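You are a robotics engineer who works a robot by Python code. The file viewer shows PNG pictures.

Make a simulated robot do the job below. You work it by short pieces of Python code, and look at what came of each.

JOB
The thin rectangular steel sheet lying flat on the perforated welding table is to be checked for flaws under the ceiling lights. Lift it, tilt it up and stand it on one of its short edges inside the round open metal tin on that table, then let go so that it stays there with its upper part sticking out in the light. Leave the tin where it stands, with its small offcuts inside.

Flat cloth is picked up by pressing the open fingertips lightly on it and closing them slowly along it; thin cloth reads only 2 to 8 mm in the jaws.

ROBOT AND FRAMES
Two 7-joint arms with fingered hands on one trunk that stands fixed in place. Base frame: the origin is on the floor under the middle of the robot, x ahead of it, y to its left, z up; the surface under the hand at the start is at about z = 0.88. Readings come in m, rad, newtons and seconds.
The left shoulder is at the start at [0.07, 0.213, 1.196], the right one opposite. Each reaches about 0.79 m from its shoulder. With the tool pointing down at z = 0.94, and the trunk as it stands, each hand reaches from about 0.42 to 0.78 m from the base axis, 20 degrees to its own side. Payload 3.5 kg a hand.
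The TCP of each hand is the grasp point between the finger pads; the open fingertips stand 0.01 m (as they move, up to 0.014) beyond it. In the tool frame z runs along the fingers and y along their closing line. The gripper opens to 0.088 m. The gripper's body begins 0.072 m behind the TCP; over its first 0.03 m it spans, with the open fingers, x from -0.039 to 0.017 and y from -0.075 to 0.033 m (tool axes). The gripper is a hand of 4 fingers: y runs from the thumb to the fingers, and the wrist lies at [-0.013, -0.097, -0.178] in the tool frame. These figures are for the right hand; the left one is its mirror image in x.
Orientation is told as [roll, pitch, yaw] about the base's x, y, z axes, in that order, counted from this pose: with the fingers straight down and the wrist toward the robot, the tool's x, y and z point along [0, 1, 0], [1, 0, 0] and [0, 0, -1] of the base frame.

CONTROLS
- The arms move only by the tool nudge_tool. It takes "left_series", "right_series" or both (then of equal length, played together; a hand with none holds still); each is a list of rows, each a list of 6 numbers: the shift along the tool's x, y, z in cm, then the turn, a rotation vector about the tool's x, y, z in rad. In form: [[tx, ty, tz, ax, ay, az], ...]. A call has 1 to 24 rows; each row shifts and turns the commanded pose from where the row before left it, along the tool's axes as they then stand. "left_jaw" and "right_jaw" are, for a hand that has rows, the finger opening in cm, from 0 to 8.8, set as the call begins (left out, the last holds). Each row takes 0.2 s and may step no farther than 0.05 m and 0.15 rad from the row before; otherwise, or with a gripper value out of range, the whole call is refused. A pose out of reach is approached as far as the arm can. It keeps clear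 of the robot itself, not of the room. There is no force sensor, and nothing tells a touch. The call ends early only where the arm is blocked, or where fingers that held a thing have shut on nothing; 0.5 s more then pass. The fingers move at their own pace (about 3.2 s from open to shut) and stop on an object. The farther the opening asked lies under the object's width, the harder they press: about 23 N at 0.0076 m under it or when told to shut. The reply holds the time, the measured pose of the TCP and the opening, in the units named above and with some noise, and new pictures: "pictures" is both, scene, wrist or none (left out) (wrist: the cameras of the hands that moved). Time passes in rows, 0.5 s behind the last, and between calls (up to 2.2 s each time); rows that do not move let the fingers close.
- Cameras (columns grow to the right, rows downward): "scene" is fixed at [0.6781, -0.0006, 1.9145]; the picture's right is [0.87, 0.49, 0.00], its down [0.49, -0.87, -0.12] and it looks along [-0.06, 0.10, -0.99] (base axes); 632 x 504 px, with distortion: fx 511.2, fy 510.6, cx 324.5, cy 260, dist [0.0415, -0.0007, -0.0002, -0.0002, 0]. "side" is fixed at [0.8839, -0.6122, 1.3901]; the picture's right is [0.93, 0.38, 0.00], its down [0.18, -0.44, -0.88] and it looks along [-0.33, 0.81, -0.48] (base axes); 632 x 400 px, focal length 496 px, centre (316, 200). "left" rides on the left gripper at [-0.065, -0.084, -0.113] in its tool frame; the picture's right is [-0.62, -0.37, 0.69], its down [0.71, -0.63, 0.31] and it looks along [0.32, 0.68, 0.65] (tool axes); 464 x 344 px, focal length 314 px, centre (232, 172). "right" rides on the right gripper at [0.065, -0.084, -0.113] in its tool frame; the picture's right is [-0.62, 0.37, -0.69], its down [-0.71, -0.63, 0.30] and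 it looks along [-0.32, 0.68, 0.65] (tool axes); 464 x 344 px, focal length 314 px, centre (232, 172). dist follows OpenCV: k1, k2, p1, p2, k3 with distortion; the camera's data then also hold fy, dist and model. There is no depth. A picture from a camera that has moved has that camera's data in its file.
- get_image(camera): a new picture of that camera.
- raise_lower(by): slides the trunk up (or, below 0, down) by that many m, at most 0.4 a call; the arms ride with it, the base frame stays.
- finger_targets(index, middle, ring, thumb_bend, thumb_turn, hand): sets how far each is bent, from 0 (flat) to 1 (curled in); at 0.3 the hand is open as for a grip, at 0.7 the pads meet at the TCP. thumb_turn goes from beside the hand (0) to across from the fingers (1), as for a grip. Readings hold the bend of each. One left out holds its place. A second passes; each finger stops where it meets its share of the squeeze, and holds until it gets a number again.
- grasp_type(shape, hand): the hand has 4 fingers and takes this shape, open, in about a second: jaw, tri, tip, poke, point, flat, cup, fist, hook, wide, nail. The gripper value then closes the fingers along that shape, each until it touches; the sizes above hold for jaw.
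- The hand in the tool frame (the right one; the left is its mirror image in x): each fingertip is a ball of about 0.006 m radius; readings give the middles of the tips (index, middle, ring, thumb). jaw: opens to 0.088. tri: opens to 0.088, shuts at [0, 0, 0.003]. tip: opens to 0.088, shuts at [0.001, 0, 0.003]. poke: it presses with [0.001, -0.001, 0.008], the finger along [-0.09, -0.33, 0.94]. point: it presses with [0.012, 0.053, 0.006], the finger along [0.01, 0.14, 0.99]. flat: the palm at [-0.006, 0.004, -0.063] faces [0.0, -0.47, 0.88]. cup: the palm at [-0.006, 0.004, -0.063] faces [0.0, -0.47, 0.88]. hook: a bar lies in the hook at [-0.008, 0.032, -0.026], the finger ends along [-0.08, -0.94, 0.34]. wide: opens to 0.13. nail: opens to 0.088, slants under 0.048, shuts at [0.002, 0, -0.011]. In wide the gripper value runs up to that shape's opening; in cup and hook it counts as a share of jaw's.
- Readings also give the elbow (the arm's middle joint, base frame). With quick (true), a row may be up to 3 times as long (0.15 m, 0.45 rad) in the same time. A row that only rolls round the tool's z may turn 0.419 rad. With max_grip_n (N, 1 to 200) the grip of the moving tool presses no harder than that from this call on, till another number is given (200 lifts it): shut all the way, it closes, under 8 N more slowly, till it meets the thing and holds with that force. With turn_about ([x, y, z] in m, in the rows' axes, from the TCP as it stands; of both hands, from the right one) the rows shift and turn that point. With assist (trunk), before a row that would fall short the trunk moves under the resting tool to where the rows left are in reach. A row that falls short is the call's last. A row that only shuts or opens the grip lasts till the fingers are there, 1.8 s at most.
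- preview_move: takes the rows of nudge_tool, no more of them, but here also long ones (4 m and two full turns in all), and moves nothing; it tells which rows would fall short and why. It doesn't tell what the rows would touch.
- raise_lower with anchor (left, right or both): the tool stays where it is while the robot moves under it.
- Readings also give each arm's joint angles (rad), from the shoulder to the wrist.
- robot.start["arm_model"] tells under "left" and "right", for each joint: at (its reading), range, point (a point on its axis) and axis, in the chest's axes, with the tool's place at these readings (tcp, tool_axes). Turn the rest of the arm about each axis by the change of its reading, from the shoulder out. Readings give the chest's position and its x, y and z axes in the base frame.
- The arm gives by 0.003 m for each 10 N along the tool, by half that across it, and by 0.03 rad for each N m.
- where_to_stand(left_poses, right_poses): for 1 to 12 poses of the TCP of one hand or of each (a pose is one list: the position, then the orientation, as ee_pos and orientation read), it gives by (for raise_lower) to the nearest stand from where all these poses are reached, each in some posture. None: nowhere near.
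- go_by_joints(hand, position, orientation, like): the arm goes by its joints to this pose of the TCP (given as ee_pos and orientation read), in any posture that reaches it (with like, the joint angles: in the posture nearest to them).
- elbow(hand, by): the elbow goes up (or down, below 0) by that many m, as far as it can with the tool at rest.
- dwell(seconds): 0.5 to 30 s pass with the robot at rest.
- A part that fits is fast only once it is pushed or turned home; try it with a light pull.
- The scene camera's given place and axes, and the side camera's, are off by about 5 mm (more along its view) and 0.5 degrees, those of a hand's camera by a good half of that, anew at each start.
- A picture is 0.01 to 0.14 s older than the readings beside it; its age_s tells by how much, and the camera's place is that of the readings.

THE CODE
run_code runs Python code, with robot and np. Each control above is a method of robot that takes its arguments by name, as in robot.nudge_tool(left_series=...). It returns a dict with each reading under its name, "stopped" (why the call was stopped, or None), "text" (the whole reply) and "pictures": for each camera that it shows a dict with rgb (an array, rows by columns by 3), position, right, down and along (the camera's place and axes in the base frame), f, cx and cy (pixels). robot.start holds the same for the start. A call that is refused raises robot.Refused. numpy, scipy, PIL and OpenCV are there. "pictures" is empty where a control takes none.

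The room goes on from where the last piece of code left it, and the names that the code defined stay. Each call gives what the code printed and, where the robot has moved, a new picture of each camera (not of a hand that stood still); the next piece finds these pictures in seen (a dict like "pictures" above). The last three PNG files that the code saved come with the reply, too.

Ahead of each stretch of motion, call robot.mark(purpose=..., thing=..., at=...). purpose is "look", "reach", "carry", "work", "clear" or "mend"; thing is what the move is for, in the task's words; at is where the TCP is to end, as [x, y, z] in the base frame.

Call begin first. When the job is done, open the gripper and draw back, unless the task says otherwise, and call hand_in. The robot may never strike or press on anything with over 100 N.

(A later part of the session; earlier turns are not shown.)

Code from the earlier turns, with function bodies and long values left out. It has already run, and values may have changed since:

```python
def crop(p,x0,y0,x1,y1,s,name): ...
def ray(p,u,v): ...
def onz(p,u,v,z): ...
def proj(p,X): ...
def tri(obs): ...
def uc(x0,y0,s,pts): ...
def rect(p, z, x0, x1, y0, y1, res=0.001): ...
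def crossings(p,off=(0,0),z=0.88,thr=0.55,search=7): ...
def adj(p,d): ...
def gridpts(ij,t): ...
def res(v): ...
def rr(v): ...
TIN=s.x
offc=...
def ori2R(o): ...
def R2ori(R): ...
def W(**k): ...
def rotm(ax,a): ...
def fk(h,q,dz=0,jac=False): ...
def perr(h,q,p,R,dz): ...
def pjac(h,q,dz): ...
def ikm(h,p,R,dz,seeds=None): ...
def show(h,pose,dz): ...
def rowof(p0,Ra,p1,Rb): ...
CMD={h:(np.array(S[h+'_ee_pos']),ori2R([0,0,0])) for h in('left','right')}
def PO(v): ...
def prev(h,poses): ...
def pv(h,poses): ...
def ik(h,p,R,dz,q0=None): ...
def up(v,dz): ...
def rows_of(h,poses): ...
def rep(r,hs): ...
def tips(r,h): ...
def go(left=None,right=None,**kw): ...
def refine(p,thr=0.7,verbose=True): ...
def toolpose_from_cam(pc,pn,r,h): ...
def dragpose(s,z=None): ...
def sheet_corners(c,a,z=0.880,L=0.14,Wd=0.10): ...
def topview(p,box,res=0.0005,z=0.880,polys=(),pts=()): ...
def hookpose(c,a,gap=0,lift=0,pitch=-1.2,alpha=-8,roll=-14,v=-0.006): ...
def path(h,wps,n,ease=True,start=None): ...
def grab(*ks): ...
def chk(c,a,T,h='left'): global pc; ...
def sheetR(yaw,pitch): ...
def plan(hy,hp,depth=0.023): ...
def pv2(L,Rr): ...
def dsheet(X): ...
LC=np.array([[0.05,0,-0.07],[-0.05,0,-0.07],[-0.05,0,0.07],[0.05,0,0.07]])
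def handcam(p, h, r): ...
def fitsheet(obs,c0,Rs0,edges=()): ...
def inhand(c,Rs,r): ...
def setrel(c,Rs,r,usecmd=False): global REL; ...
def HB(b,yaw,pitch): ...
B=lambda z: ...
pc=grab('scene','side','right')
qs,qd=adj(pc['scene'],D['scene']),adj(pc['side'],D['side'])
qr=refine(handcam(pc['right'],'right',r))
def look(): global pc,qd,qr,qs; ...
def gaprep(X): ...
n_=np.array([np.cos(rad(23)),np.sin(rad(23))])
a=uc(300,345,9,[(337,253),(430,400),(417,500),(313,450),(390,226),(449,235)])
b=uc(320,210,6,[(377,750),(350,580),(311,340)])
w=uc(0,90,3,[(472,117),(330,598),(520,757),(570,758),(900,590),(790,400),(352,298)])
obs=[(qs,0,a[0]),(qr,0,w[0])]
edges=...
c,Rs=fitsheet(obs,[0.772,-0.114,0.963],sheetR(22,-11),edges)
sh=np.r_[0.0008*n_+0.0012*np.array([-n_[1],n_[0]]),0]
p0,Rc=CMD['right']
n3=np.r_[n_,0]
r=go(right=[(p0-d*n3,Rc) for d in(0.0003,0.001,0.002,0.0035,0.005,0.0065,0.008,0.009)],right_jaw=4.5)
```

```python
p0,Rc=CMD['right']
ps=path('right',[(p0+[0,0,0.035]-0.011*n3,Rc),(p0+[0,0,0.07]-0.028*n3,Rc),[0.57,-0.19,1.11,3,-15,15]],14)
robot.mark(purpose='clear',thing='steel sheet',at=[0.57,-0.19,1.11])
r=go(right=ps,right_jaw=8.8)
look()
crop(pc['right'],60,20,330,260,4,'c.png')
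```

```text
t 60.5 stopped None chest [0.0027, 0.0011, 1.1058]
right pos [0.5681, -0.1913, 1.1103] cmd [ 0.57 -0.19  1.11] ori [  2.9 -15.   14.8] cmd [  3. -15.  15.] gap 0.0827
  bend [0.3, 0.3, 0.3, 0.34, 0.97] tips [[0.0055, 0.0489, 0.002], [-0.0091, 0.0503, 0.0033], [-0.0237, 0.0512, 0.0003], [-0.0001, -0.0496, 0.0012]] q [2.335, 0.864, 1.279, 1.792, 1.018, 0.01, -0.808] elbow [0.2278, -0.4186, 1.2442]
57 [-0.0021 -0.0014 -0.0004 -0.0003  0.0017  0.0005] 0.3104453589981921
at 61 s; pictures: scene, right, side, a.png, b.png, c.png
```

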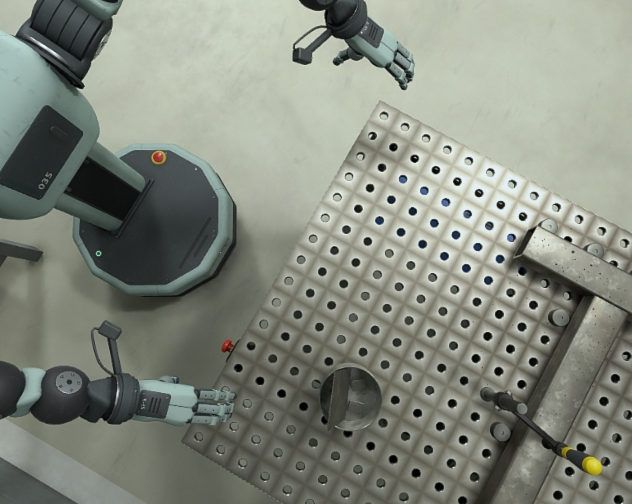

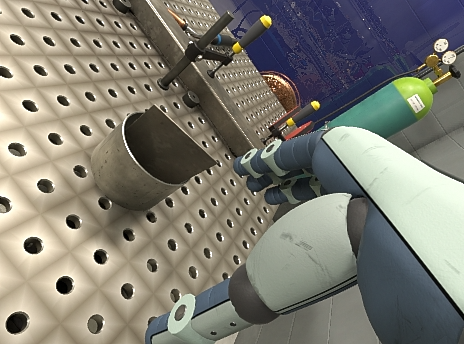

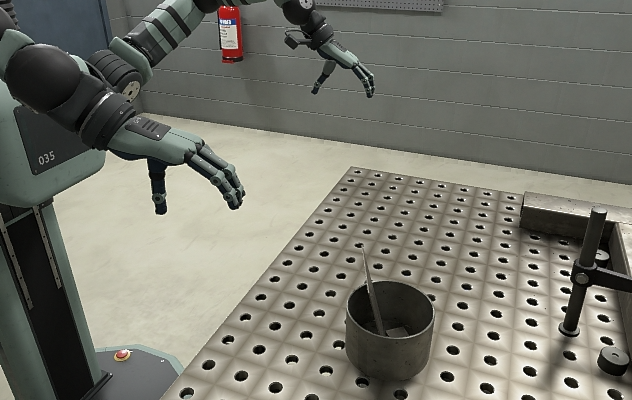

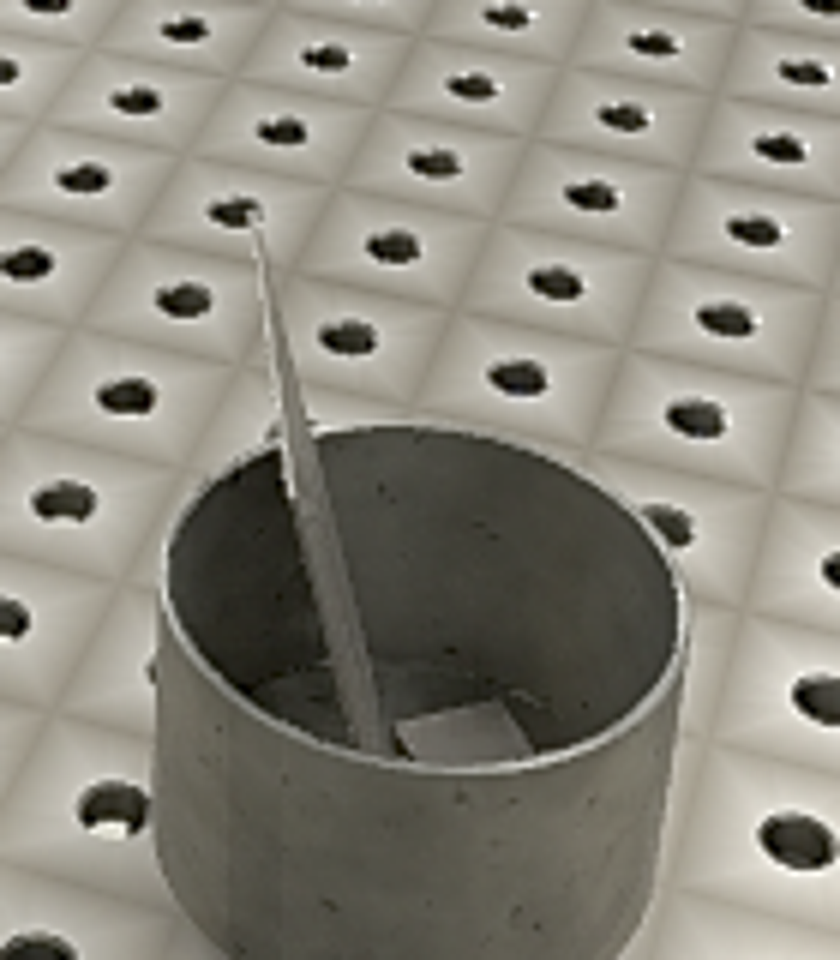

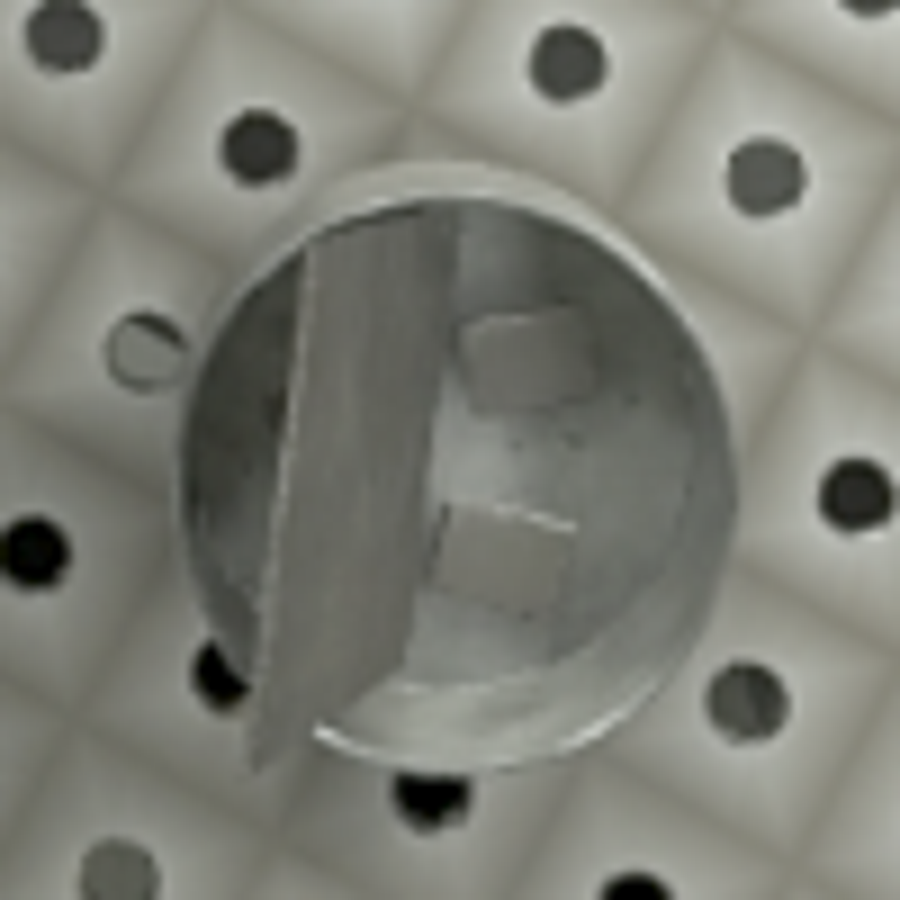

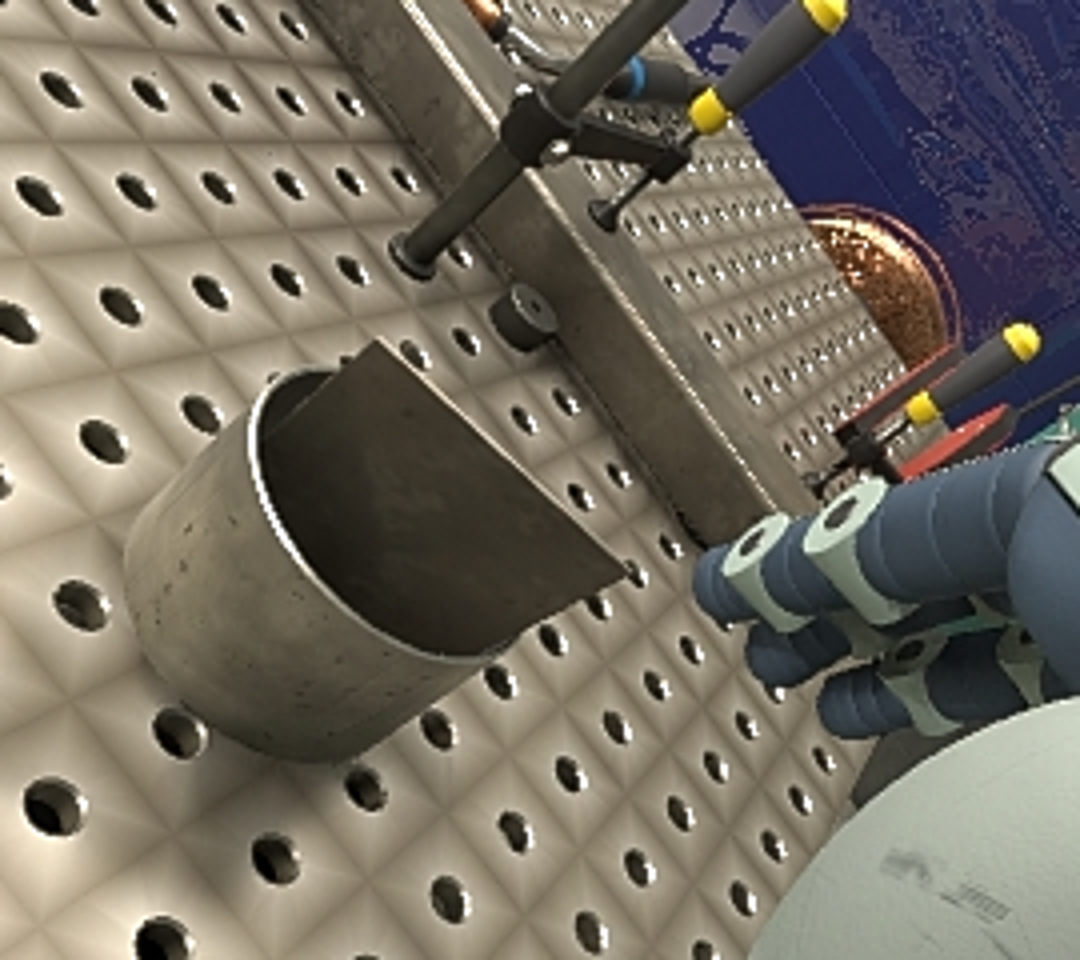

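```python
a=uc(300,345,9,[(309,243),(250,780),(403,664)]);b=uc(320,210,6,[(252,208),(291,500)]);w=uc(60,20,4,[(378,338),(628,575)])
obs=[(qs,0,a[0]),(qs,1,a[1]),(qs,2,a[2]),(qd,0,b[0]),(qd,1,b[1]),(qr,0,w[0]),(qr,1,w[1])]
c,Rs=fitsheet(obs,[0.77,-0.114,0.95],sheetR(22,-15));X=c+LC@Rs.T
print(np.degrees(R2ori(Rs)),X,'above rim',X[:2,2].mean()-TIN[2])
```

```text
res [ 0.3 -0.3 -0.7 -0.   0.1 -0.5 -0.1  0.5  0.3  0.1 -0.2 -0.2  0.8 -0.1]
[  0.4616 -14.2638  21.9945] [[ 0.7357 -0.0757  1.0189]
 [ 0.7733 -0.1683  1.0181]
 [ 0.8049 -0.1544  0.8824]
 [ 0.7673 -0.0617  0.8832]] above rim 0.06511172954295352
at 61 s; pictures: none, as the robot has not moved
```

Request:
hand_in()

```text
Handed in.
```

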